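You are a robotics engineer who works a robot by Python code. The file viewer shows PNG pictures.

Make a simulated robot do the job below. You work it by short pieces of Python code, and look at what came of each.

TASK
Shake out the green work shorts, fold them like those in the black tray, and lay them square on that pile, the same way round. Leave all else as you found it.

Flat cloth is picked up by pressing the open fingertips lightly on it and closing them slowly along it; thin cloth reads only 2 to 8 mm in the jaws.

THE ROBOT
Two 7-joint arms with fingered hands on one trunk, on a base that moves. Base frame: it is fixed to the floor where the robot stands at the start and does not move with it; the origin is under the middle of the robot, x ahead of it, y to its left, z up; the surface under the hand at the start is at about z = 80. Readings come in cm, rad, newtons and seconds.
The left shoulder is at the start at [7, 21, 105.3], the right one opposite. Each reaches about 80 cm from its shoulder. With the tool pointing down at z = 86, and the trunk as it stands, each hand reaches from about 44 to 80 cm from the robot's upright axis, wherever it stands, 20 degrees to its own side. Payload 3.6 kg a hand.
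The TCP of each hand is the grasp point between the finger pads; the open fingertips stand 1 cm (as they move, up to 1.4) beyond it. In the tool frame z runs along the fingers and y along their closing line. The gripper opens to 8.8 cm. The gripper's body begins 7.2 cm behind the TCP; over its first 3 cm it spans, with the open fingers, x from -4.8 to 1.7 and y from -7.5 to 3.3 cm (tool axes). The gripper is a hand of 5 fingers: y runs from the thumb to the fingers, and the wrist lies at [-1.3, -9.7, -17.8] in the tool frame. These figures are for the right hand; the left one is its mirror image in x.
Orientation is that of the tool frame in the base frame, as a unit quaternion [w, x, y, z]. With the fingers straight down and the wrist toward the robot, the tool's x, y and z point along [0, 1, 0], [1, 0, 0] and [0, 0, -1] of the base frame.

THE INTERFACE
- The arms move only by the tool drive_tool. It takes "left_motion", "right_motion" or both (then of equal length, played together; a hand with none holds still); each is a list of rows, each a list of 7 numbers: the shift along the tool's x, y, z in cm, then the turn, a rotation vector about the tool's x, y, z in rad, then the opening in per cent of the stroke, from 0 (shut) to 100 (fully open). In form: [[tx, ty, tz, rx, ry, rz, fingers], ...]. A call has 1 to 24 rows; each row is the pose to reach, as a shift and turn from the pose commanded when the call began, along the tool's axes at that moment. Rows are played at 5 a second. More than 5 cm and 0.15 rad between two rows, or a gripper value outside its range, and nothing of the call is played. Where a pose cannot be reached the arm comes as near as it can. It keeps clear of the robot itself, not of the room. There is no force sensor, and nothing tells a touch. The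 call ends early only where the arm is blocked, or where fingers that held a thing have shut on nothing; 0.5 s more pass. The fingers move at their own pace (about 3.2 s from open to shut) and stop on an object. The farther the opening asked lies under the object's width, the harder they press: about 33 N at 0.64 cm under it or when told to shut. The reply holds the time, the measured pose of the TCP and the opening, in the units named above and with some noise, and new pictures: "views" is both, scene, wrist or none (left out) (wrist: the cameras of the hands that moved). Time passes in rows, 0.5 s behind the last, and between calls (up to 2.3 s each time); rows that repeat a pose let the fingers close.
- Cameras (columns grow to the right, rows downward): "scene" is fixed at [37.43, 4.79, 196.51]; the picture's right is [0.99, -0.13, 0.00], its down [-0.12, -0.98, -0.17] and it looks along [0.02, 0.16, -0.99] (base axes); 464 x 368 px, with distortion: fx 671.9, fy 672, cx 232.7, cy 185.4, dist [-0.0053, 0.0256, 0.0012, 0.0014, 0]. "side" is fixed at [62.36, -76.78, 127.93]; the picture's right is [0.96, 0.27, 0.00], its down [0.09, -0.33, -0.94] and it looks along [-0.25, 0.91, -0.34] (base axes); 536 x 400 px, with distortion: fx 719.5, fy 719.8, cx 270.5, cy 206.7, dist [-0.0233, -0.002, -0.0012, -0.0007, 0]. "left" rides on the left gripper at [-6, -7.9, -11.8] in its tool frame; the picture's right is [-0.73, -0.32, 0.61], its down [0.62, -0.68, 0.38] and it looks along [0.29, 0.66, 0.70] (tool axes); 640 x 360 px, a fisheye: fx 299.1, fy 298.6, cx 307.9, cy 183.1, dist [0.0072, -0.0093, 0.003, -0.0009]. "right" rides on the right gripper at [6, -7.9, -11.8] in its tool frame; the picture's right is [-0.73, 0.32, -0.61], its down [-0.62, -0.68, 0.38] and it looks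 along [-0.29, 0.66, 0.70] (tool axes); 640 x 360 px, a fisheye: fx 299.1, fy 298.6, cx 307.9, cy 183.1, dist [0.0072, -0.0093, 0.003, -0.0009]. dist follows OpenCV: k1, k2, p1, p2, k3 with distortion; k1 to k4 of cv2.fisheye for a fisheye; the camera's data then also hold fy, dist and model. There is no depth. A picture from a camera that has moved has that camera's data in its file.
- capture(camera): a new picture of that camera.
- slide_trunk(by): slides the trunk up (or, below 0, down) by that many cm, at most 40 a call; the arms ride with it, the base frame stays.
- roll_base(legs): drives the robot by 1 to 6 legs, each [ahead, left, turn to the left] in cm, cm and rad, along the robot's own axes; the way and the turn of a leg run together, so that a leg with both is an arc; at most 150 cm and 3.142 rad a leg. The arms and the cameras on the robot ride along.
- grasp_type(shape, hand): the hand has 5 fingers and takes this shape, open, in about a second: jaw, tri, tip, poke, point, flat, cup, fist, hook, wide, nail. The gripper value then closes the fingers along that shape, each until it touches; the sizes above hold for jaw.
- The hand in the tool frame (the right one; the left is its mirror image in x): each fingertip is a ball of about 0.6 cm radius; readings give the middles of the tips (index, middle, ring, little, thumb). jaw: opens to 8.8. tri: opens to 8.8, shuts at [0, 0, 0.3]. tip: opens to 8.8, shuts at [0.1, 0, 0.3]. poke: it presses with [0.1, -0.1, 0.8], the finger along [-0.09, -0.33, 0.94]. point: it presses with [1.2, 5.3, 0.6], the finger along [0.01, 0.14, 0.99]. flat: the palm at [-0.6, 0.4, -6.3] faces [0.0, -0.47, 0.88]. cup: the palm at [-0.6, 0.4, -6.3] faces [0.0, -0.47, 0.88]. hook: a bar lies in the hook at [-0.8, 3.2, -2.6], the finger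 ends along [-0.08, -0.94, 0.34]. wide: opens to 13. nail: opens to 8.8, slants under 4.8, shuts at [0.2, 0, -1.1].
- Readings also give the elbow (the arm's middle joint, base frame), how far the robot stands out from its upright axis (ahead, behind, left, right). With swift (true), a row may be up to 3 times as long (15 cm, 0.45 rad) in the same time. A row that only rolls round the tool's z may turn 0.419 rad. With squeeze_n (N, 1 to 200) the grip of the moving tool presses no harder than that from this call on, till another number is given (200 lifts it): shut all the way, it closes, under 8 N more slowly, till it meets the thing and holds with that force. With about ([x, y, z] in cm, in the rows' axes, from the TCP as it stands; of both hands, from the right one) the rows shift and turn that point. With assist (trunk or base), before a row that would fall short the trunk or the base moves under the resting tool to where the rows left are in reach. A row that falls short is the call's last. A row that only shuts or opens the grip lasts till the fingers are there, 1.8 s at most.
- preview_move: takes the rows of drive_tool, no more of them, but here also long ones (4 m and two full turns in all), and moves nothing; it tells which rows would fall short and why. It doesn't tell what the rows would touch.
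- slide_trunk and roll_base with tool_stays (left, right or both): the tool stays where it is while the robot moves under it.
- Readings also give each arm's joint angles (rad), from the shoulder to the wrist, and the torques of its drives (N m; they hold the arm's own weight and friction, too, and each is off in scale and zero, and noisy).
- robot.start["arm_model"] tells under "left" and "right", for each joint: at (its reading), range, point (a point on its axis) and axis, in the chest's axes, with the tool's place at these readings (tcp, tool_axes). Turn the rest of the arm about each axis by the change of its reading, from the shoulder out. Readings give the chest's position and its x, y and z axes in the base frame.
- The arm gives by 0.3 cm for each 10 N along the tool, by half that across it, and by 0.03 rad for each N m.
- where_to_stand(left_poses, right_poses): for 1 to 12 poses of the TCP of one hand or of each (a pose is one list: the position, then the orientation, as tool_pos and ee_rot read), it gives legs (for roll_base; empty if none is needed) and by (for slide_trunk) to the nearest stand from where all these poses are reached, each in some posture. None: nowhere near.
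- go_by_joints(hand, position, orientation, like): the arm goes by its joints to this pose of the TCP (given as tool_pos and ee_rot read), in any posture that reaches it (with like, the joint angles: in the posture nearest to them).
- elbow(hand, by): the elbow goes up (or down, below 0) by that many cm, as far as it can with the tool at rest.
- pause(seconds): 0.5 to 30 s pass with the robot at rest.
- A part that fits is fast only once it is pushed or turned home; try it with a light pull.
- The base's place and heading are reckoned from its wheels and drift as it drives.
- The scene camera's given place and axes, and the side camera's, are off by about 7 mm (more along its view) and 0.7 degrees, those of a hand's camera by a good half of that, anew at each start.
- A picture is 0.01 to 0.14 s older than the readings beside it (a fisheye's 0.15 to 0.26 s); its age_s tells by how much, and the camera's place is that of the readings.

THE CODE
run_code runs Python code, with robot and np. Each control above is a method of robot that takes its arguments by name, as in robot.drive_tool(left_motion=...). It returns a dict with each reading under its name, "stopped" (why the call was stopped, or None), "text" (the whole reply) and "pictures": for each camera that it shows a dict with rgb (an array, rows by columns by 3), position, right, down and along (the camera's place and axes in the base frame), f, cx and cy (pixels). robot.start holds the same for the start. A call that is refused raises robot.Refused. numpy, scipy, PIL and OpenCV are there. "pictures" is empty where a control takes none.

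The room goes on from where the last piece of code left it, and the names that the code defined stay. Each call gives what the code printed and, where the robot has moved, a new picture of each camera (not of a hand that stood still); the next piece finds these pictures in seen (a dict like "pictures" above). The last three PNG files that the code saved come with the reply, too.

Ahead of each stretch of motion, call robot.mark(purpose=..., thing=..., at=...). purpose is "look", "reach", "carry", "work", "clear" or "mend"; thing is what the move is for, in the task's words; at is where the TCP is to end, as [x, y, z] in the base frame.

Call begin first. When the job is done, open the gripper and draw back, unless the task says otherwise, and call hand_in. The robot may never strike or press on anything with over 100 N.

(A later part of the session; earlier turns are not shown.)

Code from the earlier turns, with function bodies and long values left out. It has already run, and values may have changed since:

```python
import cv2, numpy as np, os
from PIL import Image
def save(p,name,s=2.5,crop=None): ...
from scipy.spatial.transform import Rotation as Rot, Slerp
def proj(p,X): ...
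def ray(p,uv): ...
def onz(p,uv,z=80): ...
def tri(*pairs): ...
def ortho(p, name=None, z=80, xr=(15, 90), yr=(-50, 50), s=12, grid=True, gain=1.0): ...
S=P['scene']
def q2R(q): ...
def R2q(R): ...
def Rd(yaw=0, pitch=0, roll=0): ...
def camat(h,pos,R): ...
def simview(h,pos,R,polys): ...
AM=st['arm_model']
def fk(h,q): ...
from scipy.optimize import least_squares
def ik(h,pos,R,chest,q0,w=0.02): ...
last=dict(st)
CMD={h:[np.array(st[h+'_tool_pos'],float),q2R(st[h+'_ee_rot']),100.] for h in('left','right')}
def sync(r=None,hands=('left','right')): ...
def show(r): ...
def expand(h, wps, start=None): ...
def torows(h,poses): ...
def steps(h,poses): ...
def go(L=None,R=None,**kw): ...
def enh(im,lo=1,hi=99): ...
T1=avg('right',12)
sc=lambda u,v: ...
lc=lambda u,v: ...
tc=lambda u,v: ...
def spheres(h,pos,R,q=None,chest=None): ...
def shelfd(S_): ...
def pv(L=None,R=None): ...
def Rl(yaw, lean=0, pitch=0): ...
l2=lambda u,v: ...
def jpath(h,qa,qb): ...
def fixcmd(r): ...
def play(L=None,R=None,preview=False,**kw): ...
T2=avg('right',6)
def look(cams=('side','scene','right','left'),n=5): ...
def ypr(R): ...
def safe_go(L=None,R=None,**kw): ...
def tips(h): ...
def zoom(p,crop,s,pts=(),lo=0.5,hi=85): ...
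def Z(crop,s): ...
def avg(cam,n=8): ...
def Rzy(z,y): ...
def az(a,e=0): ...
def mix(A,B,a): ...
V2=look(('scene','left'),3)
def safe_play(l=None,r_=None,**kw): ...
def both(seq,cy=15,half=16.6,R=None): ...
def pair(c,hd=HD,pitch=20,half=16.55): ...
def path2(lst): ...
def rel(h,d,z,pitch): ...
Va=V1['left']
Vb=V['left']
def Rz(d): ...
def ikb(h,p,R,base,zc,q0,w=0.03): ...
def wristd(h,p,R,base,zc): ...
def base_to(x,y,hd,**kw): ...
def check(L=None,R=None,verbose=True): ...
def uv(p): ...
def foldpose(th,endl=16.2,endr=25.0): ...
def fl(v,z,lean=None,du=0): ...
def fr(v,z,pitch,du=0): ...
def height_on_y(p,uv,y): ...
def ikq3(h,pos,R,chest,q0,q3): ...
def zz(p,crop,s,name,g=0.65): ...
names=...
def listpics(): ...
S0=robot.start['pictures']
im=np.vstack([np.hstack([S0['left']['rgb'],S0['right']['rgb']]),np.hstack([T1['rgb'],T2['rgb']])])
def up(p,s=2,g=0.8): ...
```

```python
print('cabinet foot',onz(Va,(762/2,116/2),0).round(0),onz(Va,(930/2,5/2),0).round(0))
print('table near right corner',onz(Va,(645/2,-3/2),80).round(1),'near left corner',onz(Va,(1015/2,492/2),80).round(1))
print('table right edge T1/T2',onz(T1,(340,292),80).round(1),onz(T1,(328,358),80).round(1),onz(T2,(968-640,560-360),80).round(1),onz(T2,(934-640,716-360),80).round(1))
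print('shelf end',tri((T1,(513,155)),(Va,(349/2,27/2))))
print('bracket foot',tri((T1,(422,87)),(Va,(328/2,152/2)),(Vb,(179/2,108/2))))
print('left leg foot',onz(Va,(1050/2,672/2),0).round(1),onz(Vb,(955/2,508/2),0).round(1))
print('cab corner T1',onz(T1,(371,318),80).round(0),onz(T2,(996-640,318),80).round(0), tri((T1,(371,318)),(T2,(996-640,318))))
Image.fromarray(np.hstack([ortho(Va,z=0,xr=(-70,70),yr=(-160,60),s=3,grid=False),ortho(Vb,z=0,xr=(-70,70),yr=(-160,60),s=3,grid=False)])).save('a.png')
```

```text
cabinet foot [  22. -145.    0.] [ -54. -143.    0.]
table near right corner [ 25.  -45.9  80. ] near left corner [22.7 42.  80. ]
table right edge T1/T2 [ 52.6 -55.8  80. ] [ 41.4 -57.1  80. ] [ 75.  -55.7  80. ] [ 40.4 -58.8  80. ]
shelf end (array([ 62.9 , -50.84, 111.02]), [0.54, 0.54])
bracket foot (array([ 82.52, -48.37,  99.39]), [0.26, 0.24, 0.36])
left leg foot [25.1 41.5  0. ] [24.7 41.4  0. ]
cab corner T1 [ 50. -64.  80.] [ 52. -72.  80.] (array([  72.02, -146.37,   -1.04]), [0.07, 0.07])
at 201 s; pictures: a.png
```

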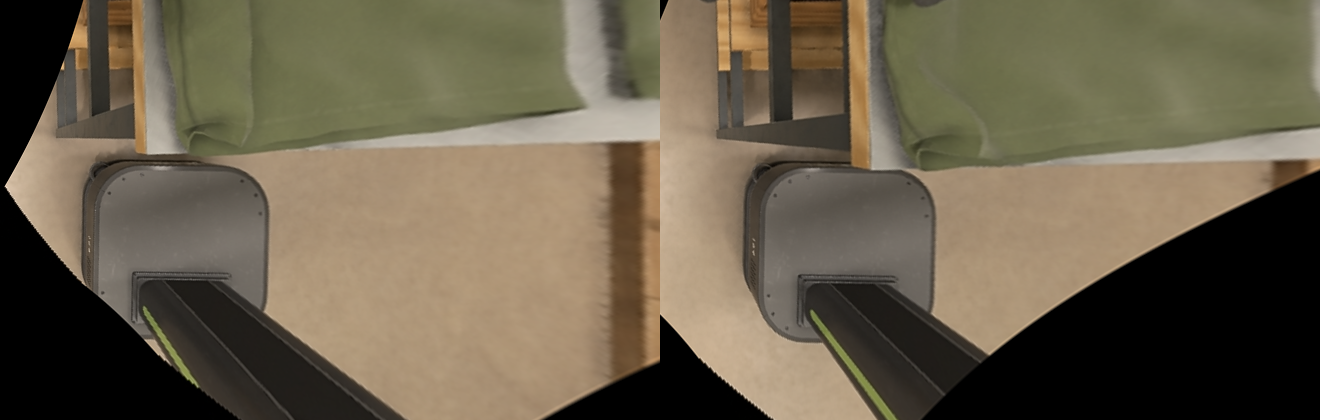

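```python
RG=np.array(AM['left']['range'])
def chestof(base,zc): return np.array([base[0]+0.3,base[1],zc]),Rz(base[2])
def ikb(h,p,R,base,zc,q0,w=0.05,q3=None):
    c,A_=chestof(base,zc); tp=A_.T@(np.array(p)-c); Rr=A_.T@R
    def f(q):
        pp,RR_,_,_=fk(h,q)
        ex=[w*(q-q0)] if q3 is None else [w*0.1*(q-q0),[3*(q[2]-q3)]]
        return np.concatenate([pp-tp,30*Rot.from_matrix(RR_@Rr.T).as_rotvec()]+ex)
    r=least_squares(f,np.clip(q0,RG[:,0]+.03,RG[:,1]-.03),bounds=(RG[:,0]+.02,RG[:,1]-.02),max_nfev=50)
    return r.x,np.linalg.norm(r.fun[:6]),fk(h,r.x)[2]@A_.T+c
def shelfd(S_):
    d=[]
    for c,r in S_:
        dx=max(0,60.2+0.03*(40-c[1])-c[0]); dz=max(0,108.6-c[2]); dy=max(0,c[1]-41.5,-52.5-c[1])
        d.append(np.sqrt(dx*dx+dy*dy+dz*dz)-r)
    return min(d)
def armS(h,p,R,pts):
    s=spheres(h,p,R)
    for a in (0.25,0.5,0.75): s.append((pts[3]*(1-a)+pts[5]*a,4.5))
    s.append((pts[3],6.5)); s.append(((pts[3]+pts[1])/2,5.5)); return s
def sdist(a,b): return min(np.linalg.norm(c-d)-r-s for c,r in a for d,s in b)
uP=np.array([0.993,0.114,0]); vP=np.array([-0.114,0.993,0])   # along the fold (to far), drag direction
def evalcfg(base,zc,pf,pn,Rf,Rn,q3r=-1.3,q3l=-1.5):
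    qf,ef,ptf=ikb('right',pf,Rf,base,zc,np.array([1.0,0.5,-1.3,1.2,0.9,-0.7,0.0]),q3=q3r)
    qn,en,ptn=ikb('left',pn,Rn,base,zc,np.array([1.2,0.1,-1.5,1.2,0.3,-1.1,2.0]),q3=q3l)
    sf=armS('right',pf,Rf,ptf); sn=armS('left',pn,Rn,ptn)
    return qf,ef,qn,en,shelfd(sf),shelfd(sn),sdist(sf,sn),ptf[3],ptn[3]
pf=np.array([70.5,-15.1,85.]); pn=pf-19.5*uP
for base,zc in (((-3,-26,25),120),((-3,-28,20),118),((-3,-30,28),118)):
  for yf,pif,yn,pin in ((55,25,20,10),(65,25,35,10),(75,25,45,10),(80,25,55,10),(70,30,50,25)):
    o=evalcfg(base,zc,pf,pn,Rd(yf,pif),Rd(yn,pin))
    print(base,zc,(yf,pif,yn,pin),'R',o[0].round(2),'%.1f'%o[1],'L',o[2].round(2),'%.1f'%o[3],'shelf %.1f %.1f arm %.1f'%o[4:7],o[7].round(0),o[8].round(0))
```

```text
(-3, -26, 25) 120 (55, 25, 20, 10) R [ 1.03  0.59 -1.3   0.9   2.05 -0.27 -0.89] 0.0 L [ 0.99 -0.08 -1.5   1.31  0.18 -1.34  1.41] 0.0 shelf 6.1 17.6 arm 4.2 [ 40. -46. 107.] [ 20.   2. 104.]
(-3, -26, 25) 120 (65, 25, 35, 10) R [ 1.07  0.51 -1.3   0.67  2.44 -0.53 -1.39] 0.0 L [ 1.27 -0.23 -1.87  1.16  0.55 -1.39  1.86] 0.4 shelf 5.3 17.4 arm 6.2 [ 40. -43. 107.] [ 24.  -1. 111.]
(-3, -26, 25) 120 (75, 25, 45, 10) R [ 1.14  0.31 -1.3   0.19  2.58 -0.9  -1.68] 0.6 L [ 1.38 -0.36 -2.06  1.03  0.82 -1.39  2.04] 0.4 shelf 4.4 16.8 arm 1.6 [ 40. -37. 108.] [ 25.  -5. 113.]
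(-3, -26, 25) 120 (80, 25, 55, 10) R [ 1.15  0.32 -1.3   0.19  2.57 -0.97 -1.71] 1.6 L [ 1.43 -0.38 -2.13  1.01  0.97 -1.39  2.16] 2.3 shelf 4.0 15.4 arm 0.7 [ 40. -37. 109.] [ 25.  -5. 115.]
(-3, -26, 25) 120 (70, 30, 50, 25) R [ 1.08  0.42 -1.3   0.43  2.71 -0.73 -1.7 ] 0.0 L [ 0.46 -0.38 -0.94  1.1  -0.9  -1.39  1.43] 3.6 shelf 6.1 18.6 arm 3.1 [ 40. -40. 107.] [ 13. -11.  96.]
(-3, -28, 20) 118 (55, 25, 20, 10) R [ 1.1   0.39 -1.3   0.75  1.98 -0.34 -0.87] 0.0 L [ 1.11  0.1  -1.57  1.49  0.29 -1.39  1.51] 0.1 shelf 6.1 17.6 arm 4.2 [ 39. -45. 105.] [ 22.   4. 104.]
(-3, -28, 20) 118 (65, 25, 35, 10) R [ 1.16  0.26 -1.3   0.4   2.42 -0.62 -1.41] 0.0 L [ 1.44 -0.08 -1.99  1.36  0.71 -1.39  2.  ] 0.4 shelf 5.6 17.4 arm 5.0 [ 39. -41. 107.] [ 26.  -1. 113.]
(-3, -28, 20) 118 (75, 25, 45, 10) R [ 1.19  0.18 -1.3   0.19  2.5  -0.86 -1.6 ] 1.7 L [ 1.53 -0.21 -2.14  1.26  0.94 -1.39  2.16] 0.3 shelf 4.7 16.8 arm 2.7 [ 39. -38. 108.] [ 27.  -4. 116.]
(-3, -28, 20) 118 (80, 25, 55, 10) R [ 1.2   0.19 -1.3   0.19  2.49 -0.92 -1.64] 2.8 L [ 1.58 -0.33 -2.26  1.13  1.17 -1.39  2.26] 0.4 shelf 4.4 15.4 arm 1.2 [ 39. -38. 108.] [ 27.  -8. 117.]
(-3, -28, 20) 118 (70, 30, 50, 25) R [ 1.16  0.18 -1.3   0.19  2.65 -0.8  -1.69] 0.7 L [ 1.63 -0.38 -2.42  1.24  1.03 -1.39  2.41] 2.6 shelf 6.4 18.6 arm 1.6 [ 39. -39. 107.] [ 27.  -9. 118.]
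(-3, -30, 28) 118 (55, 25, 20, 10) R [ 1.06  0.61 -1.3   0.96  1.72 -0.26 -0.53] 0.0 L [ 1.05 -0.03 -1.5   1.37  0.25 -1.32  1.37] 0.0 shelf 6.1 17.6 arm 4.2 [ 41. -48. 106.] [ 19.   1. 103.]
(-3, -30, 28) 118 (65, 25, 35, 10) R [ 1.09  0.55 -1.3   0.76  2.31 -0.46 -1.2 ] 0.0 L [ 1.28 -0.16 -1.81  1.24  0.52 -1.39  1.77] 0.3 shelf 5.5 17.4 arm 6.6 [ 42. -46. 106.] [ 22.  -2. 109.]
(-3, -30, 28) 118 (75, 25, 45, 10) R [ 1.16  0.37 -1.3   0.33  2.53 -0.81 -1.56] 0.0 L [ 1.42 -0.29 -2.01  1.12  0.79 -1.39  1.98] 0.4 shelf 4.7 16.8 arm 4.0 [ 41. -40. 107.] [ 24.  -5. 113.]
(-3, -30, 28) 118 (80, 25, 55, 10) R [ 1.18  0.31 -1.3   0.19  2.55 -0.94 -1.65] 0.9 L [ 1.48 -0.38 -2.13  1.02  1.   -1.39  2.11] 1.0 shelf 4.3 15.4 arm 1.2 [ 41. -38. 107.] [ 24.  -8. 114.]
(-3, -30, 28) 118 (70, 30, 50, 25) R [ 1.09  0.5  -1.3   0.61  2.63 -0.6  -1.57] 0.0 L [ 1.51 -0.38 -2.27  1.15  0.81 -1.39  2.25] 3.4 shelf 6.4 18.6 arm 5.8 [ 41. -44. 106.] [ 24.  -7. 115.]
at 201 s; pictures: none, as the robot has not moved
```

```python
def Rfam(delta,beta,phi):
    # undistorted end pose: pinch made with offset delta, cloth bent up by phi about an axis turned by beta (CW)
    d=az(-83.5-delta,0); y=np.array([0,0,-1.]); Rf_=np.column_stack([np.cross(y,d),y,d])
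    return Rot.from_rotvec(np.radians(phi)*az(6.5-beta,0)).as_matrix()@Rf_
print(ypr(Rfam(0,0,90)),ypr(Rfam(0,30,90)),ypr(Rfam(-35,0,90)),ypr(Rfam(-35,0,65)))
def tipS(h,p,R,g):
    m=1 if h=='right' else -1; o=0.6+4.4*g/100
    return [np.array(p)+R@np.array([x*m,y,z]) for x,y,z in ((0.5,o,.35),(-0.9,o,.3),(-2.3,o,.05),(-3.6,o+.1,-1.0),(0,-o,.3))]
def solve(theta,zc=None,bx=-2.5,span=19.5,q3r=-1.3,q3l=-1.4,x0=None):
    pf=np.array([70.5,-15.1,86.]); pn=pf-span*uP
    def unpack(x): return x[0:7],x[7:14],x[14],x[15],x[16:19],x[19:22]
    def parts(x):
        qf,qn,by,zc_,ff,fn=unpack(x); c,A_=chestof((bx,by,theta),zc_); out=[]
        for h,q,pt,fam in (('right',qf,pf,ff),('left',qn,pn,fn)):
            p,R,pts,_=fk(h,q); p=A_@p+c; R=A_@R; pts=pts@A_.T+c
            out.append((p,R,pts,armS(h,p,R,pts),p-pt,np.degrees(Rot.from_matrix(R@Rfam(*fam).T).as_rotvec())))
        return out
    def f(x):
        qf,qn,by,zc_,ff,fn=unpack(x); a,b=parts(x)
        pen=lambda v,lo: 6*max(0,lo-v)
        return np.r_[8*a[4],8*b[4],0.3*a[5],0.3*b[5],30*(qf[2]-q3r),30*(qn[2]-q3l),pen(shelfd(a[3]),5.5),pen(sdist(a[3],b[3]),4.5),0.08*(ff[2]-85),0.08*(fn[2]-80),0.05*ff[:2],0.05*fn[:2]]
    lo=np.r_[RG[:,0]+.15,RG[:,0]+.15,-45,108,-15,-10,45,-42,-45,45]; hi=np.r_[RG[:,1]-.15,RG[:,1]-.15,-15,124,25,45,120,5,10,115]
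    lo[3]=lo[10]=0.85; lo[8]=-0.1; hi[5]=-0.25; lo[12]=-1.25; hi[13]=2.7
    x0=np.r_[[1.06,0.6,-1.3,0.96,1.7,-0.4,-0.5],[1.05,0.0,-1.4,1.37,0.25,-1.2,1.8],-30,119,0,20,90,-30,0,70] if x0 is None else x0
    r=least_squares(f,np.clip(x0,lo+1e-3,hi-1e-3),bounds=(lo,hi),max_nfev=120,x_scale=np.r_[np.ones(14)*.05,1,1,np.ones(6)*3]); a,b=parts(r.x)
    print('th',theta,'by %.1f zc %.1f'%tuple(r.x[14:16]),'cost %.1f'%r.cost,'shelf %.1f arm %.1f'%(shelfd(a[3]),sdist(a[3],b[3])))
    for nm,o,q,fam in (('far',a,r.x[:7],r.x[16:19]),('near',b,r.x[7:14],r.x[19:22])):
        print('  ',nm,'ypr',np.round(ypr(o[1]),0),'q',q.round(2),'fam',fam.round(0),'mis %.0f'%np.linalg.norm(o[5]),'perr %.1f'%np.linalg.norm(o[4]),'wrist',o[2][5].round(0),'elb',o[2][3].round(0))
    return r.x,a,b
sol={t:solve(t) for t in (15,25,33)}
```

```text
[96.5 -0.  -0. ] [ 66.5  -0.  -30. ] [ 96.5  -0.  -35. ] [ 96.5 -25.  -35. ]
th 15 by -16.5 zc 124.0 cost 6.1 shelf 5.5 arm 4.5
   far ypr [ 80.  18. -33.] q [ 0.98  0.5  -1.3   0.85  2.3  -0.29 -1.83] fam [-15.  17. 107.] mis 2 perr 0.0 wrist [ 60. -28.  98.] elb [ 36. -41. 109.]
   near ypr [ 84. -44. -22.] q [ 0.99  0.   -1.41  1.23  0.8  -1.25  2.68] fam [-10.  10.  48.] mis 3 perr 0.0 wrist [ 44. -12. 104.] elb [ 25.   9. 108.]
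th 25 by -26.8 zc 124.0 cost 5.4 shelf 5.5 arm 5.4
   far ypr [ 84.  21. -29.] q [ 0.97  0.53 -1.3   0.85  2.38 -0.25 -1.8 ] fam [-15.  14. 109.] mis 2 perr 0.0 wrist [ 61. -29.  98.] elb [ 40. -45. 109.]
   near ypr [ 85. -38. -27.] q [ 0.97  0.01 -1.41  1.24  0.68 -1.25  2.59] fam [-16.  10.  54.] mis 2 perr 0.0 wrist [ 42. -15. 104.] elb [ 19.   4. 107.]
th 33 by -37.4 zc 119.8 cost 5.0 shelf 5.5 arm 6.4
   far ypr [ 86.  22. -27.] q [ 1.05  0.54 -1.3   0.86  2.05 -0.25 -1.38] fam [-14.  11. 110.] mis 2 perr 0.0 wrist [ 63. -30.  98.] elb [ 43. -49. 107.]
   near ypr [ 85. -32. -33.] q [ 1.06  0.07 -1.41  1.3   0.67 -1.25  2.5 ] fam [-21.  10.  59.] mis 2 perr 0.0 wrist [ 40. -17. 103.] elb [ 15.  -2. 105.]
at 201 s; pictures: none, as the robot has not moved
```

```python
TH=29.; BD=np.array([-2.5,-32.]); ZC=122.
RF=Rd(85,21,-28); RN=Rd(85,-34,-30)
pF=np.array([70.5,-15.1,86.]); pN=pF-19.5*uP
for h,p,R in (('right',pF,RF),('left',pN,RN)):
    print(h,'tips closed z',[round(t[2]-0.6-p[2],1) for t in tipS(h,p,R,15)],'open',[round(t[2]-0.6-p[2],1) for t in tipS(h,p,R,50)])
def simrows(rowsL,rowsR,base,zc,ql,qr,step=1,w=0.3):
    for i,((pl,Rl_,_),(pr,Rr_,_)) in enumerate(zip(rowsL,rowsR)):
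        ql,el,ptl=ikb('left',pl,Rl_,base,zc,ql,w=0.05); qr,er,ptr=ikb('right',pr,Rr_,base,zc,qr,w=0.05)
        sl=armS('left',pl,Rl_,ptl); sr=armS('right',pr,Rr_,ptr)
        if i%step==0 or i==len(rowsL)-1:
            print(i+1,'L',pl.round(0),ql.round(2),'%.1f'%el,'R',pr.round(0),qr.round(2),'%.1f'%er,'shelf %.1f arm %.1f d %.1f'%(min(shelfd(sl),shelfd(sr)),sdist(sl,sr),np.linalg.norm(pl-pr)))
    return ql,qr
for off in (-8,-4,0,4):
    o=evalcfg((BD[0],BD[1],TH),ZC,pF+off*vP+[0,0,2.5*(off<0)],pN+off*vP+[0,0,2.5*(off<0)],RF,RN,-1.3,-1.4)
    print(off,'R',o[0].round(2),'%.1f'%o[1],'L',o[2].round(2),'%.1f'%o[3],'shelf %.1f %.1f arm %.1f'%o[4:7],o[7].round(0),o[8].round(0))
```

```text
right tips closed z [np.float64(-0.7), np.float64(-0.0), np.float64(0.8), np.float64(2.3), np.float64(-1.3)] open [np.float64(-0.1), np.float64(0.6), np.float64(1.4), np.float64(2.8), np.float64(-1.9)]
left tips closed z [np.float64(-1.3), np.float64(-1.9), np.float64(-2.3), np.float64(-2.1), np.float64(-0.1)] open [np.float64(-2.2), np.float64(-2.8), np.float64(-3.2), np.float64(-3.0), np.float64(0.8)]
-8 R [ 1.    0.78 -1.3   1.07  2.28 -0.29 -1.61] 0.0 L [ 1.03 -0.17 -1.4   1.18  0.62 -1.36  2.62] 0.0 shelf 2.8 9.7 arm 6.0 [ 41. -55. 110.] [ 20.  -5. 107.]
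-4 R [ 1.02  0.69 -1.3   1.03  2.11 -0.27 -1.44] 0.0 L [ 1.04 -0.06 -1.4   1.27  0.65 -1.35  2.6 ] 0.0 shelf 2.8 10.0 arm 6.0 [ 42. -52. 109.] [ 19.  -2. 107.]
0 R [ 1.01  0.54 -1.3   0.87  2.19 -0.25 -1.57] 0.0 L [ 1.01  0.03 -1.4   1.28  0.65 -1.28  2.55] 0.0 shelf 5.3 11.5 arm 6.0 [ 41. -47. 108.] [ 17.   1. 106.]
4 R [ 1.04  0.43 -1.3   0.76  2.14 -0.25 -1.53] 0.0 L [ 1.02  0.13 -1.4   1.33  0.69 -1.25  2.51] 0.0 shelf 5.4 11.8 arm 6.0 [ 41. -44. 108.] [ 16.   4. 107.]
at 201 s; pictures: none, as the robot has not moved
```

```python
RR=Rd(-11,13); RL=Rd(-15,13)
gR=np.array([46.6,18.9,81.55]); gL=np.array([45.75,38.2,81.55])
eR=gR+1.5*az(-11,0); eL=gL+1.6*az(-15,0)
for h,g,R in (('right',gR,RR),('left',gL,RL)): print(h,np.round(tipS(h,g,R,60),1).tolist())
robot.mark(purpose='reach',thing='fold of the green work shorts',at=eR.round(1).tolist())
r=safe_go(L=[(gL+[0,0,6.5],RL,62,5),(gL+[0,0,1.2],None,62,3),(gL,None,62,2),(eL,None,14,8),(None,None,0,5)],
          R=[(gR+[0,0,6.5],RR,60,5),(gR+[0,0,1.2],None,60,3),(gR,None,60,2),(eR,None,14,8),(None,None,0,5)],squeeze_n=18)
P=look(('side','scene','right','left'),8)
zz(P['side'],(290,190,470,330),6,'c.png')
zz(P['right'],(40,0,400,360),3,'a.png')
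zz(P['left'],(220,0,580,360),3,'b.png')
```

```text
right [[49.9, 18.8, 81.9], [49.6, 17.4, 82.0], [49.3, 16.0, 82.2], [48.9, 14.8, 83.3], [43.6, 19.5, 80.5]]
left [[48.7, 36.9, 81.9], [49.1, 38.2, 82.0], [49.4, 39.6, 82.2], [49.6, 40.9, 83.3], [42.8, 39.0, 80.5]]
left shelf min 10.5 at row 1 body over table 4.4 ikerr 0.00
right shelf min 10.2 at row 1 body over table 4.4 ikerr 0.00
arm-arm [8, 7, 6, 6, 5, 5, 5, 5, 5, 5, 5, 5, 5, 5, 5, 5, 5, 5, 5, 5, 5, 5, 5]
{'left': (23, (np.float64(2.06), 0.018)), 'right': (23, (np.float64(2.23), 0.056))}
every row is in reach
left fingertips at the last pose, as now bent (base frame): [[49.6, 36.6, 81.8], [49.9, 38.0, 81.8], [50.3, 39.4, 82.1], [50.6, 40.6, 83.2], [44.9, 38.4, 80.7]]
right fingertips at the last pose, as now bent (base frame): [[50.7, 18.7, 81.8], [50.4, 17.3, 81.8], [50.1, 15.8, 82.1], [49.8, 14.7, 83.1], [45.7, 19.0, 80.6]]
t 205.8 stopped: None
left [47.24, 37.76, 81.79] cmd [47.3  37.79 81.55] angerr 0.009 w 1.4 q [0.538, 0.641, -1.187, 1.787, -0.019, -0.88, 1.091] elb [17.9, 65.9, 102.8] tq [6.69, 3.67, 3.13, 1.66, -0.11, -0.25, -0.16]
right [48.03, 18.67, 81.72] cmd [48.07 18.61 81.55] angerr 0.003 w 0.89 q [0.143, 0.22, -0.625, 1.744, -0.419, -1.166, 0.949] elb [11.1, 2.6, 95.1] tq [5.88, 1.31, 2.52, 3.73, -0.21, 0.01, 0.06]
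chest [-2.85, 28.51, 124.75] base [-2.87, 28.36, 0.012]
at 206 s; pictures: scene, right, left, side, c.png, a.png, b.png
```

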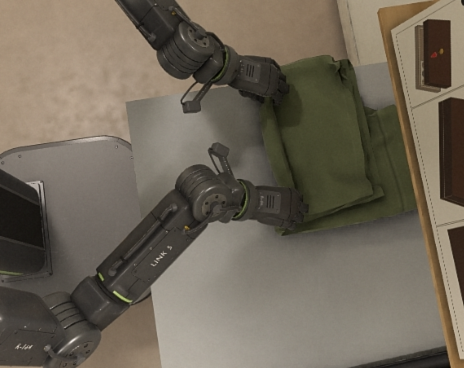

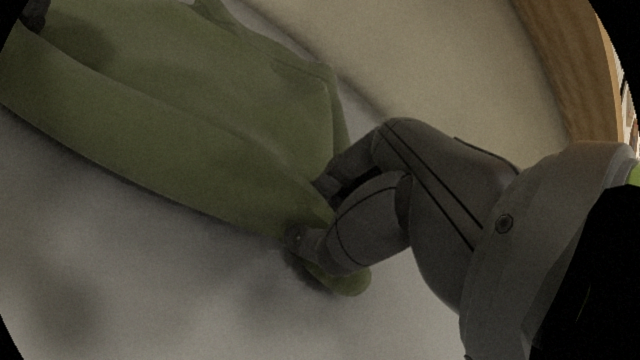

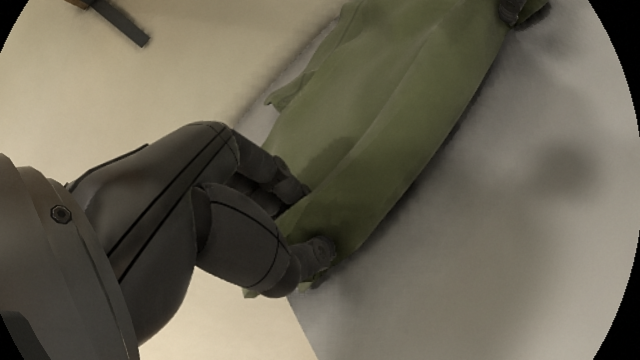

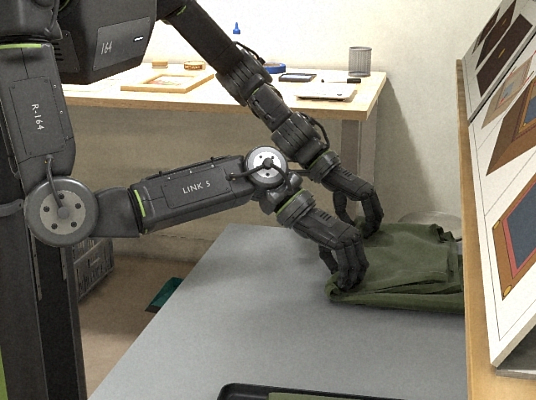

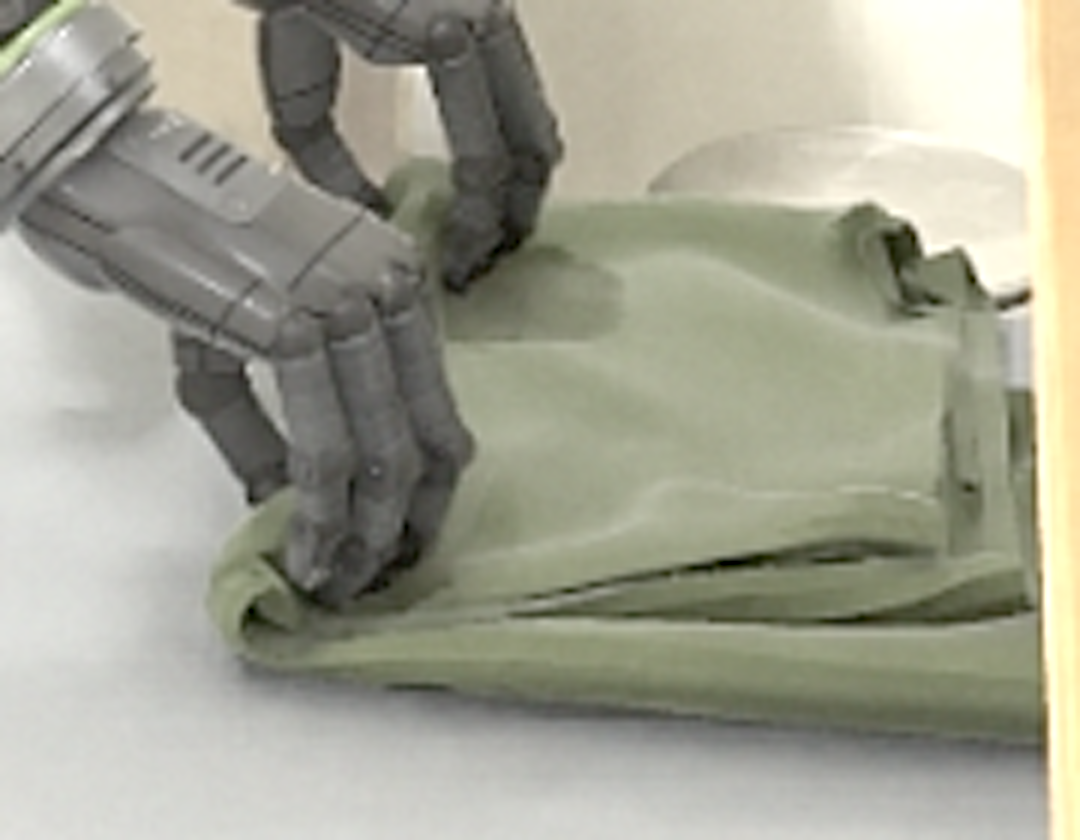

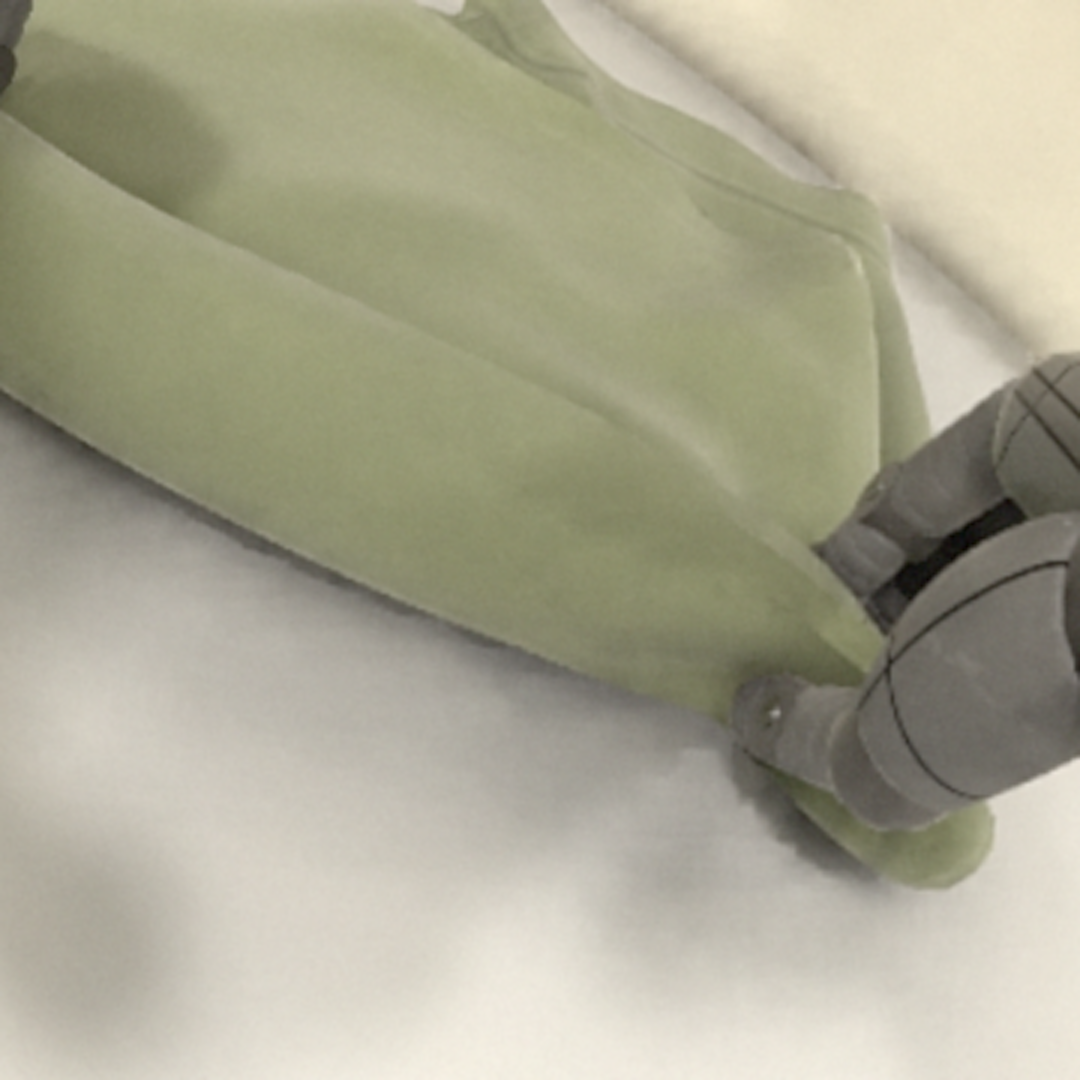

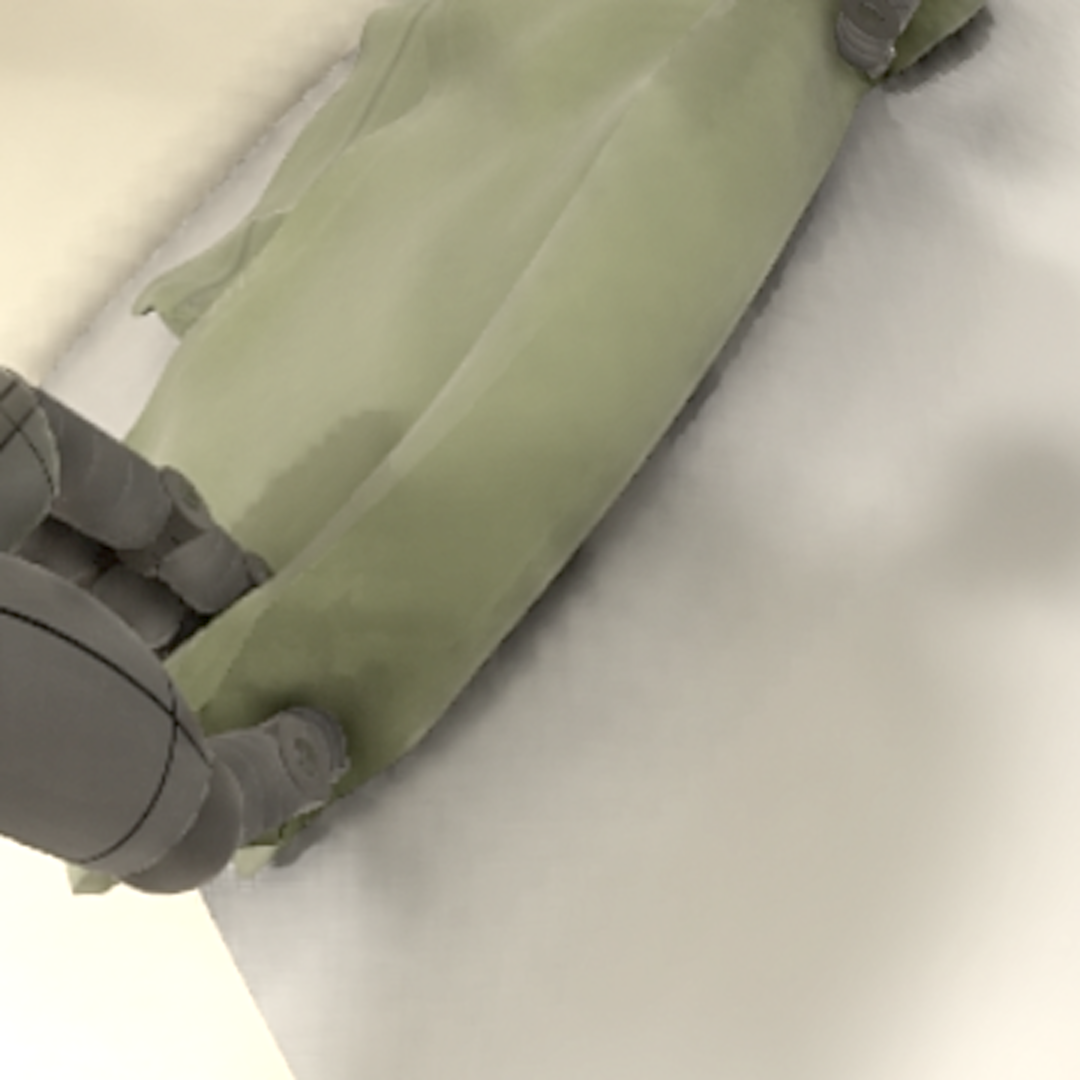

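```python
robot.mark(purpose='carry',thing='folded green work shorts',at=[51.5,18.6,106.5])
r=safe_go(L=[((48.2,37.7,86),Rd(-14,12),0,4),((50.5,37.7,97),Rd(-12,16),0,7),((50.5,37.7,106.5),Rd(-10,24),0,6)],
          R=[((49.0,18.6,86),Rd(-10,12),0,4),((51.5,18.6,97),Rd(-4,16),0,7),((51.5,18.6,106.5),Rd(2,24),0,6)])
P=look(('side','scene','right','left'),8)
zz(P['side'],(290,60,470,330),4,'c.png')
```

```text
left shelf min 4.2 at row 17 body over table 5.5 ikerr 0.00
right shelf min 4.2 at row 17 body over table 5.5 ikerr 0.00
arm-arm [5, 5, 5, 5, 5, 5, 5, 5, 5, 5, 5, 5, 5, 5, 6, 6, 6]
{'left': (17, (np.float64(1.61), 0.024)), 'right': (17, (np.float64(1.61), 0.029))}
every row is in reach
left fingertips at the last pose, as now bent (base frame): [[51.7, 37.0, 106.8], [51.9, 38.5, 106.8], [51.8, 39.8, 106.8], [51.5, 41.2, 107.8], [49.9, 37.6, 106.3]]
right fingertips at the last pose, as now bent (base frame): [[52.6, 19.1, 106.6], [52.5, 17.8, 106.6], [52.2, 16.4, 106.7], [51.7, 15.1, 107.6], [50.9, 18.9, 106.2]]
t 212.2 stopped: None
left [50.53, 37.71, 106.5] cmd [ 50.5  37.7 106.5] angerr 0.005 w 0.69 q [0.864, 0.682, -0.993, 2.201, 0.251, -1.372, 1.011] elb [23.9, 67.3, 109.7] tq [10.64, 2.71, 5.32, 1.91, -0.77, 0.38, 0.02]
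right [51.53, 18.7, 106.48] cmd [ 51.5  18.6 106.5] angerr 0.004 w 0.28 q [1.852, 0.674, -2.1, 2.183, 0.412, -1.265, 1.874] elb [29.5, -9.3, 130.6] tq [12.32, -0.53, 6.98, -1.07, -0.56, -0.28, 0.11]
chest [-2.53, 28.45, 124.93] base [-2.87, 28.36, 0.012]
at 213 s; pictures: scene, right, left, side, c.png
```

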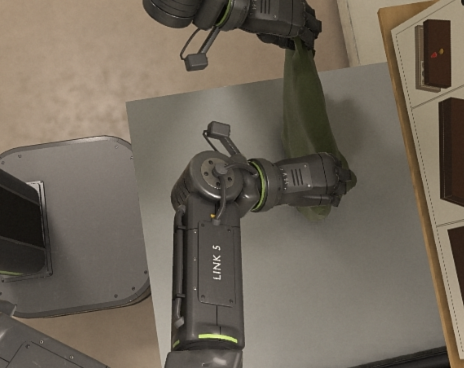

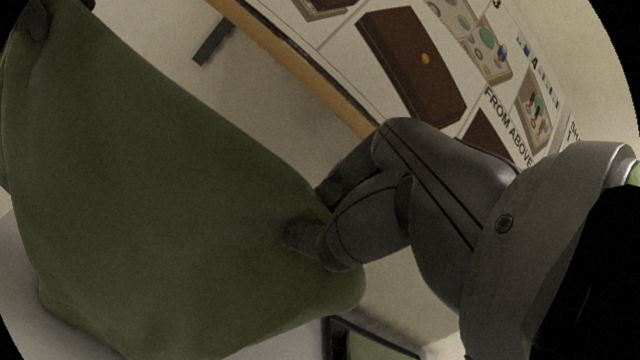

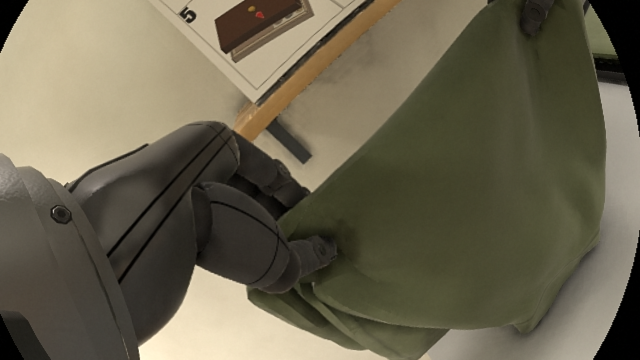

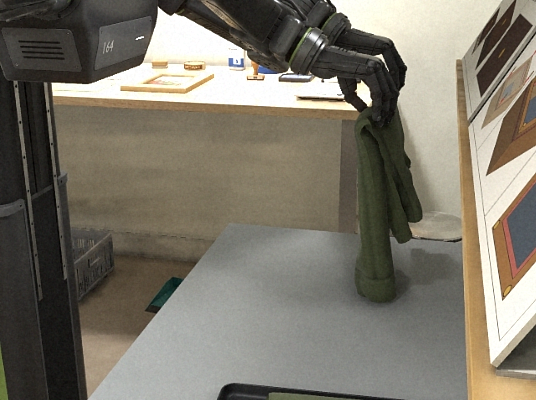

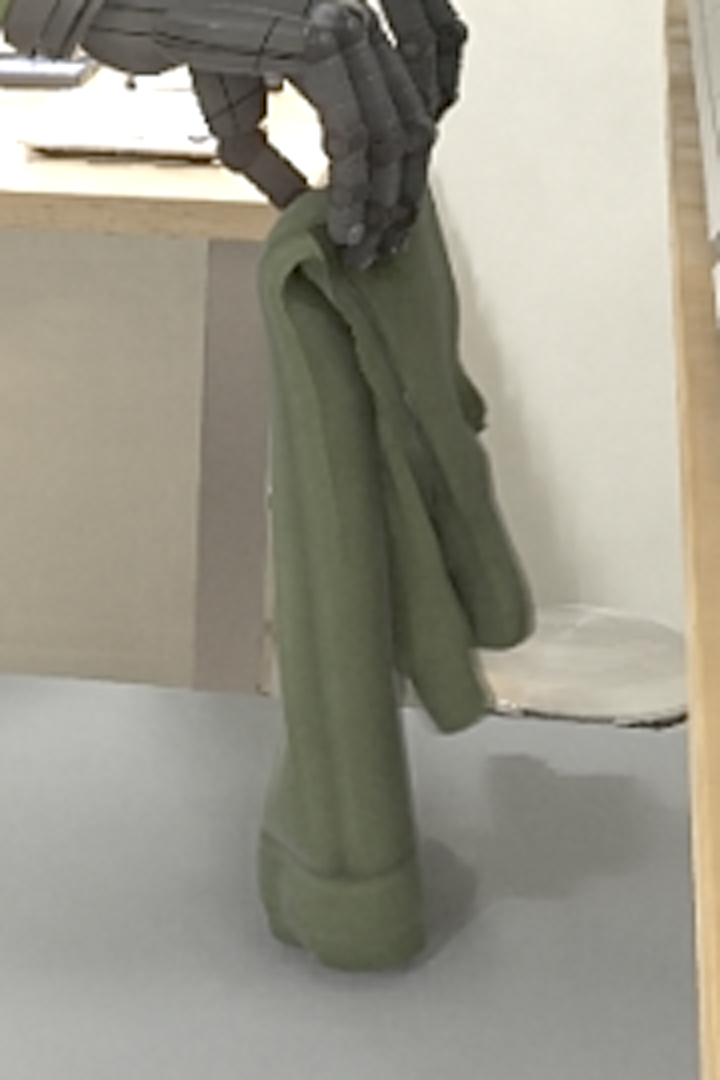

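```python
def ony(p,uv,y):
    a=onz(p,uv,80); o=np.array(p['position']); t=(y-o[1])/(a[1]-o[1]); return o+t*(a-o)
for nm,uv,y in (('waist low',(383.7,302.5),16),('outer hem',(415,222),19),('inner hem',(402,243),18.5),('apex',(370,107),18.7),('C apex',(358,121),14.5)):
    print(nm,ony(P['side'],uv,y).round(1))
zz(P['left'],(220,150,480,360),5,'b.png')
zz(P['right'],(0,0,400,360),3,'a.png')
ortho(P['scene'],'o_scene.png',z=106,xr=(35,65),yr=(8,48),s=20,gain=1.3)
```

```text
waist low [54.3 16.  81.2]
outer hem [57.7 19.  92.6]
inner hem [56.1 18.5 89.5]
apex [ 50.6  18.7 108.5]
C apex [ 49.7  14.5 107.4]
at 213 s; pictures: b.png, a.png, o_scene.png
```

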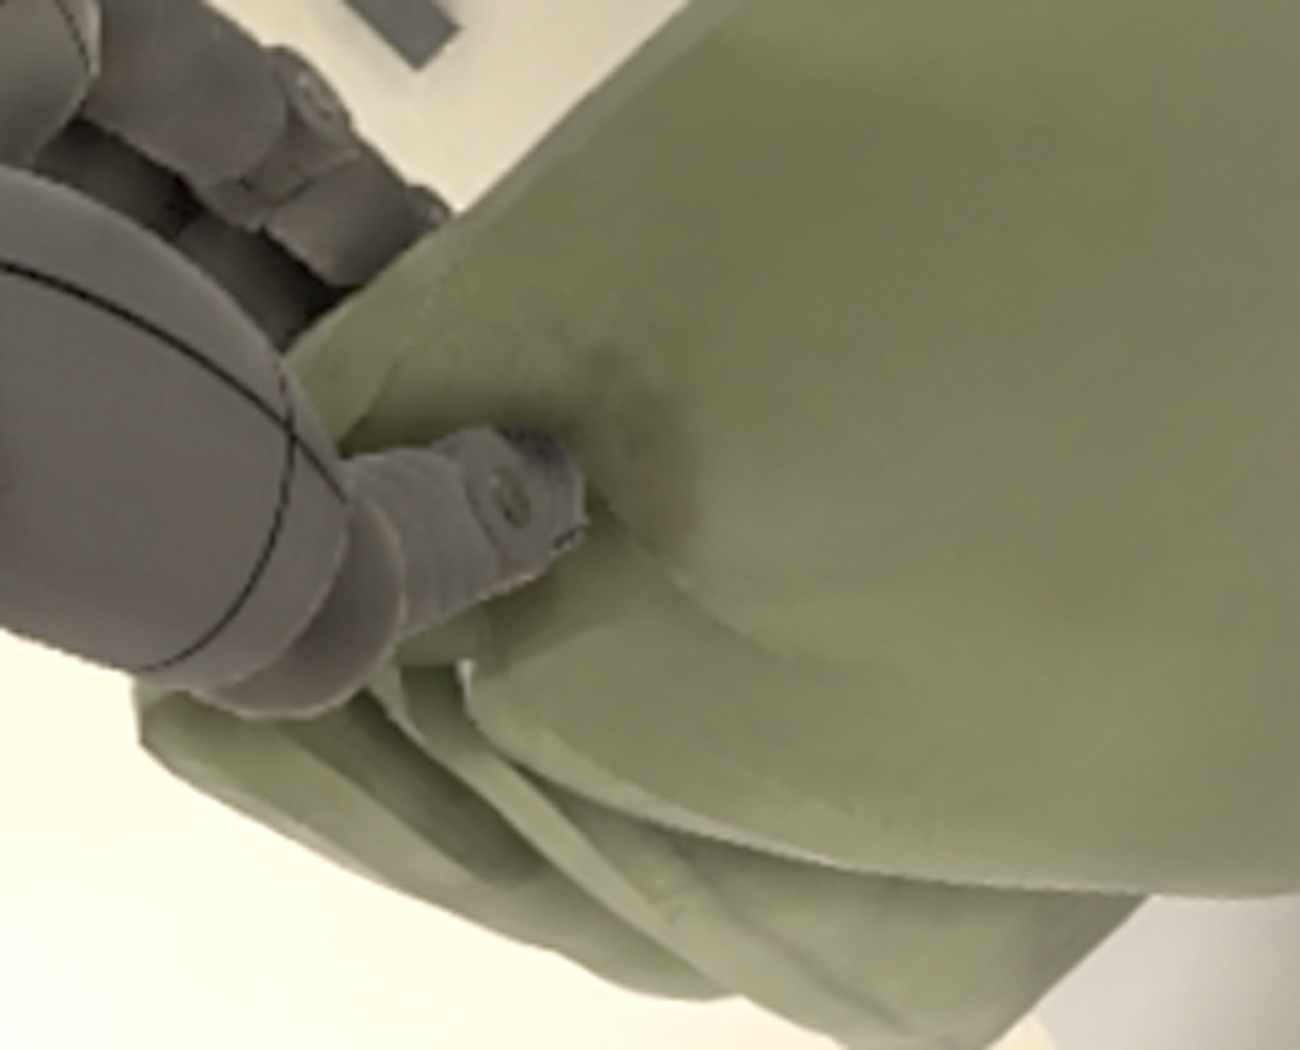

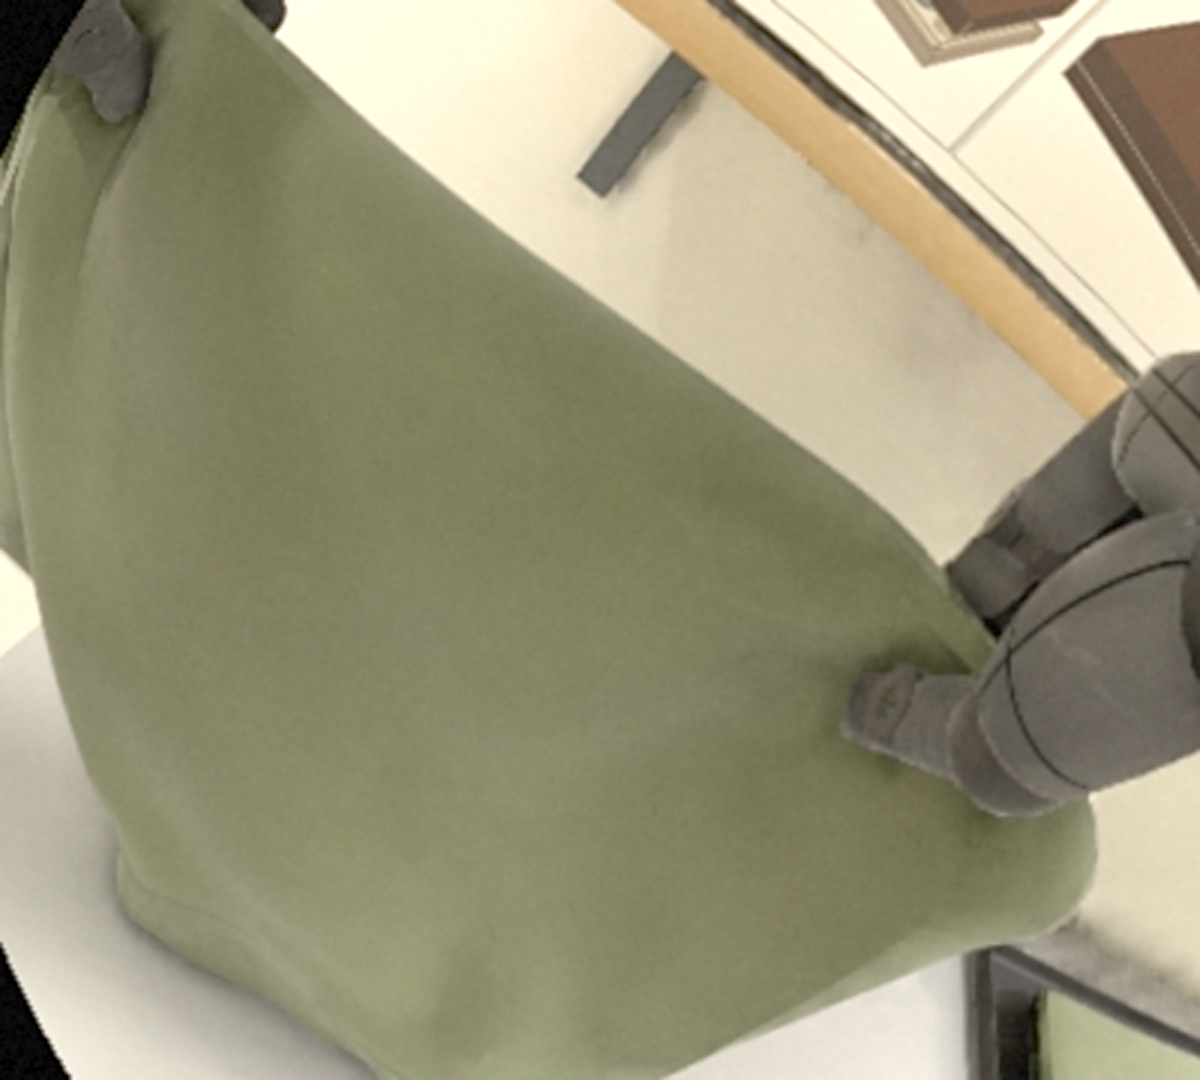

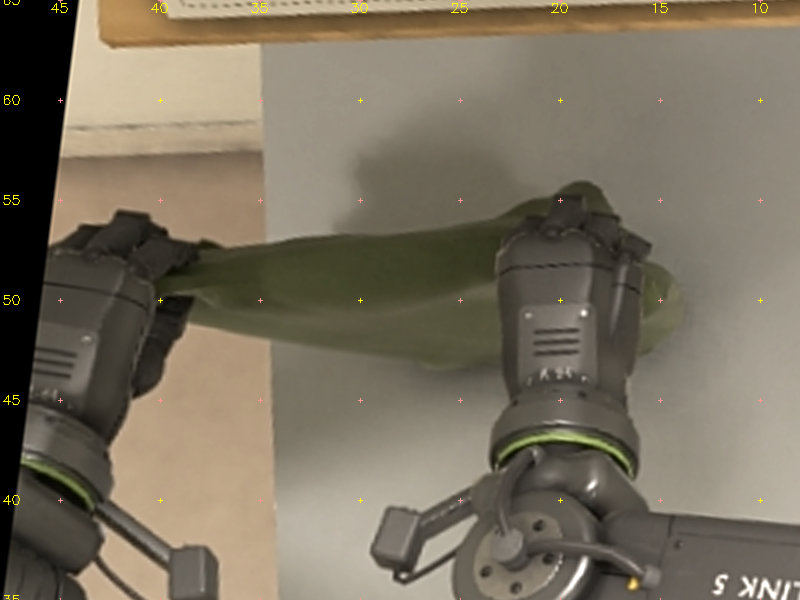

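```python
def xf(pose,bf,zf,bt,zt):
    # the same pose relative to the robot, from stand bf,zf to stand bt,zt (headings in deg)
    p,R,g=pose; A_=Rz(bt[2])@Rz(-bf[2])
    return (np.array([bt[0],bt[1],zt])+A_@(np.array(p)-[bf[0],bf[1],zf]),A_@R,g)
def nowstand():
    b=last['robot x, y, heading']; return (b[0],b[1],np.degrees(b[2])),last['chest position'][2]
pF=np.array([69.3,-12.85,85.5]); pN=pF-19.0*uP
BDy=-29.5
def turnrows(sL,sR,eL,eR,n=24,zpow=1.6):
    c0=(sL[0]+sR[0])/2; c1=(eL[0]+eR[0])/2; d0=sR[0]-sL[0]; d1=eR[0]-eL[0]
    a0=np.arctan2(d0[1],d0[0]); a1=np.arctan2(d1[1],d1[0]); L=[];R=[]
    for i in range(1,n+1):
        t=i/n; s=0.5*t+0.5*(3*t*t-2*t**3); c=c0+(c1-c0)*s; c[2]=c0[2]+(c1[2]-c0[2])*s**zpow
        a=a0+(a1-a0)*s; ln=np.linalg.norm(d0[:2])*(1-s)+np.linalg.norm(d1[:2])*s
        d=np.array([ln*np.cos(a),ln*np.sin(a),d0[2]*(1-s)+d1[2]*s])
        L.append((c-d/2,mix(sL[1],eL[1],s),0)); R.append((c+d/2,mix(sR[1],eR[1],s),0))
    return L,R
b0,z0=nowstand(); B1=(-2.5,-75,TH); Z1=135.
sL=xf(CMD['left'],b0,z0,B1,Z1); sR=xf(CMD['right'],b0,z0,B1,Z1); print(sL[0].round(1),sR[0].round(1))
BDs=(-2.5,BDy,TH)
eL=xf((pN-5*vP+[0,0,2.2],RN,0),BDs,122,B1,Z1); eR=xf((pF-5*vP+[0,0,1.7],RF,0),BDs,122,B1,Z1); print(eL[0].round(1),eR[0].round(1))
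L,R=turnrows(sL,sR,eL,eR)
simrows(L,R,B1,Z1,np.array(last['left_joint angles']),np.array(last['right_joint angles']),step=3)
p=play([xf(x,B1,Z1,b0,z0) for x in L],[xf(x,B1,Z1,b0,z0) for x in R],preview=True)
print({k:v for k,v in p.items() if k not in('text','pictures')})
```

```text
[ 40.1 -41.5 116.6] [ 50.  -57.8 116.6]
[ 51.  -65.5 100.7] [ 69.9 -63.3 100.2]
1 L [ 40. -42. 117.] [ 0.86  0.67 -0.98  2.19  0.25 -1.38  1.04] 0.0 R [ 51. -58. 117.] [ 1.85  0.68 -2.11  2.16  0.4  -1.23  1.86] 0.0 shelf 8.4 arm 5.8 d 19.1
4 L [ 41. -44. 116.] [ 1.25  0.7  -1.43  2.16  0.37 -1.39  1.5 ] 0.0 R [ 53. -59. 116.] [ 1.86  0.73 -2.15  2.12  0.34 -1.09  1.78] 0.0 shelf 6.9 arm 6.0 d 19.1
7 L [ 42. -47. 115.] [ 1.51  0.58 -1.71  2.1   0.52 -1.39  1.9 ] 0.0 R [ 56. -60. 115.] [ 1.85  0.78 -2.2   2.03  0.25 -0.91  1.7 ] 0.0 shelf 5.1 arm 6.7 d 19.1
10 L [ 43. -50. 113.] [ 1.57  0.43 -1.8   2.    0.65 -1.39  2.19] 0.0 R [ 59. -61. 113.] [ 1.82  0.82 -2.24  1.91  0.13 -0.71  1.64] 0.0 shelf 4.0 arm 7.9 d 19.1
13 L [ 45. -54. 110.] [ 1.52  0.3  -1.78  1.87  0.74 -1.39  2.39] 0.0 R [ 62. -61. 110.] [ 1.74  0.83 -2.24  1.75 -0.03 -0.51  1.62] 0.0 shelf 4.2 arm 9.3 d 19.1
16 L [ 47. -58. 108.] [ 1.41  0.19 -1.73  1.71  0.78 -1.38  2.54] 0.0 R [ 65. -62. 107.] [ 1.59  0.83 -2.14  1.57 -0.24 -0.31  1.63] 0.0 shelf 4.6 arm 7.8 d 19.0
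19 L [ 48. -61. 105.] [ 1.31  0.08 -1.69  1.53  0.8  -1.34  2.66] 0.0 R [ 67. -63. 104.] [ 1.38  0.83 -1.92  1.37 -0.45 -0.12  1.61] 0.0 shelf 5.7 arm 6.7 d 19.0
22 L [ 50. -64. 102.] [ 1.23 -0.02 -1.65  1.37  0.81 -1.27  2.73] 0.0 R [ 69. -63. 102.] [ 1.17  0.79 -1.63  1.19 -0.57  0.08  1.48] 0.0 shelf 6.8 arm 5.8 d 19.0
24 L [ 51. -65. 101.] [ 1.19 -0.07 -1.64  1.27  0.82 -1.23  2.76] 0.0 R [ 70. -63. 100.] [ 1.09  0.75 -1.51  1.09 -0.59  0.17  1.37] 0.0 shelf 7.5 arm 5.5 d 19.0
{'left': (24, (np.float64(1.72), 0.084)), 'right': (24, (np.float64(1.41), 0.046))}
every row is in reach
left fingertips at the last pose, as now bent (base frame): [[49.8, 11.9, 89.8], [48.5, 12.0, 89.4], [47.0, 12.3, 89.3], [45.7, 13.2, 89.6], [48.8, 10.8, 91.0]]
right fingertips at the last pose, as now bent (base frame): [[67.1, 5.2, 90.1], [67.5, 4.3, 90.6], [68.0, 3.1, 91.2], [68.3, 2.3, 92.7], [65.9, 4.1, 89.7]]
{'stopped': None, 'every row is in reach': '', 'left fingertips at the last pose, as now bent (base frame)': [[49.8, 11.9, 89.8], [48.5, 12.0, 89.4], [47.0, 12.3, 89.3], [45.7, 13.2, 89.6], [48.8, 10.8, 91.0]], 'right fingertips at the last pose, as now bent (base frame)': [[67.1, 5.2, 90.1], [67.5, 4.3, 90.6], [68.0, 3.1, 91.2], [68.3, 2.3, 92.7], [65.9, 4.1, 89.7]]}
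at 213 s; pictures: scene, side
```

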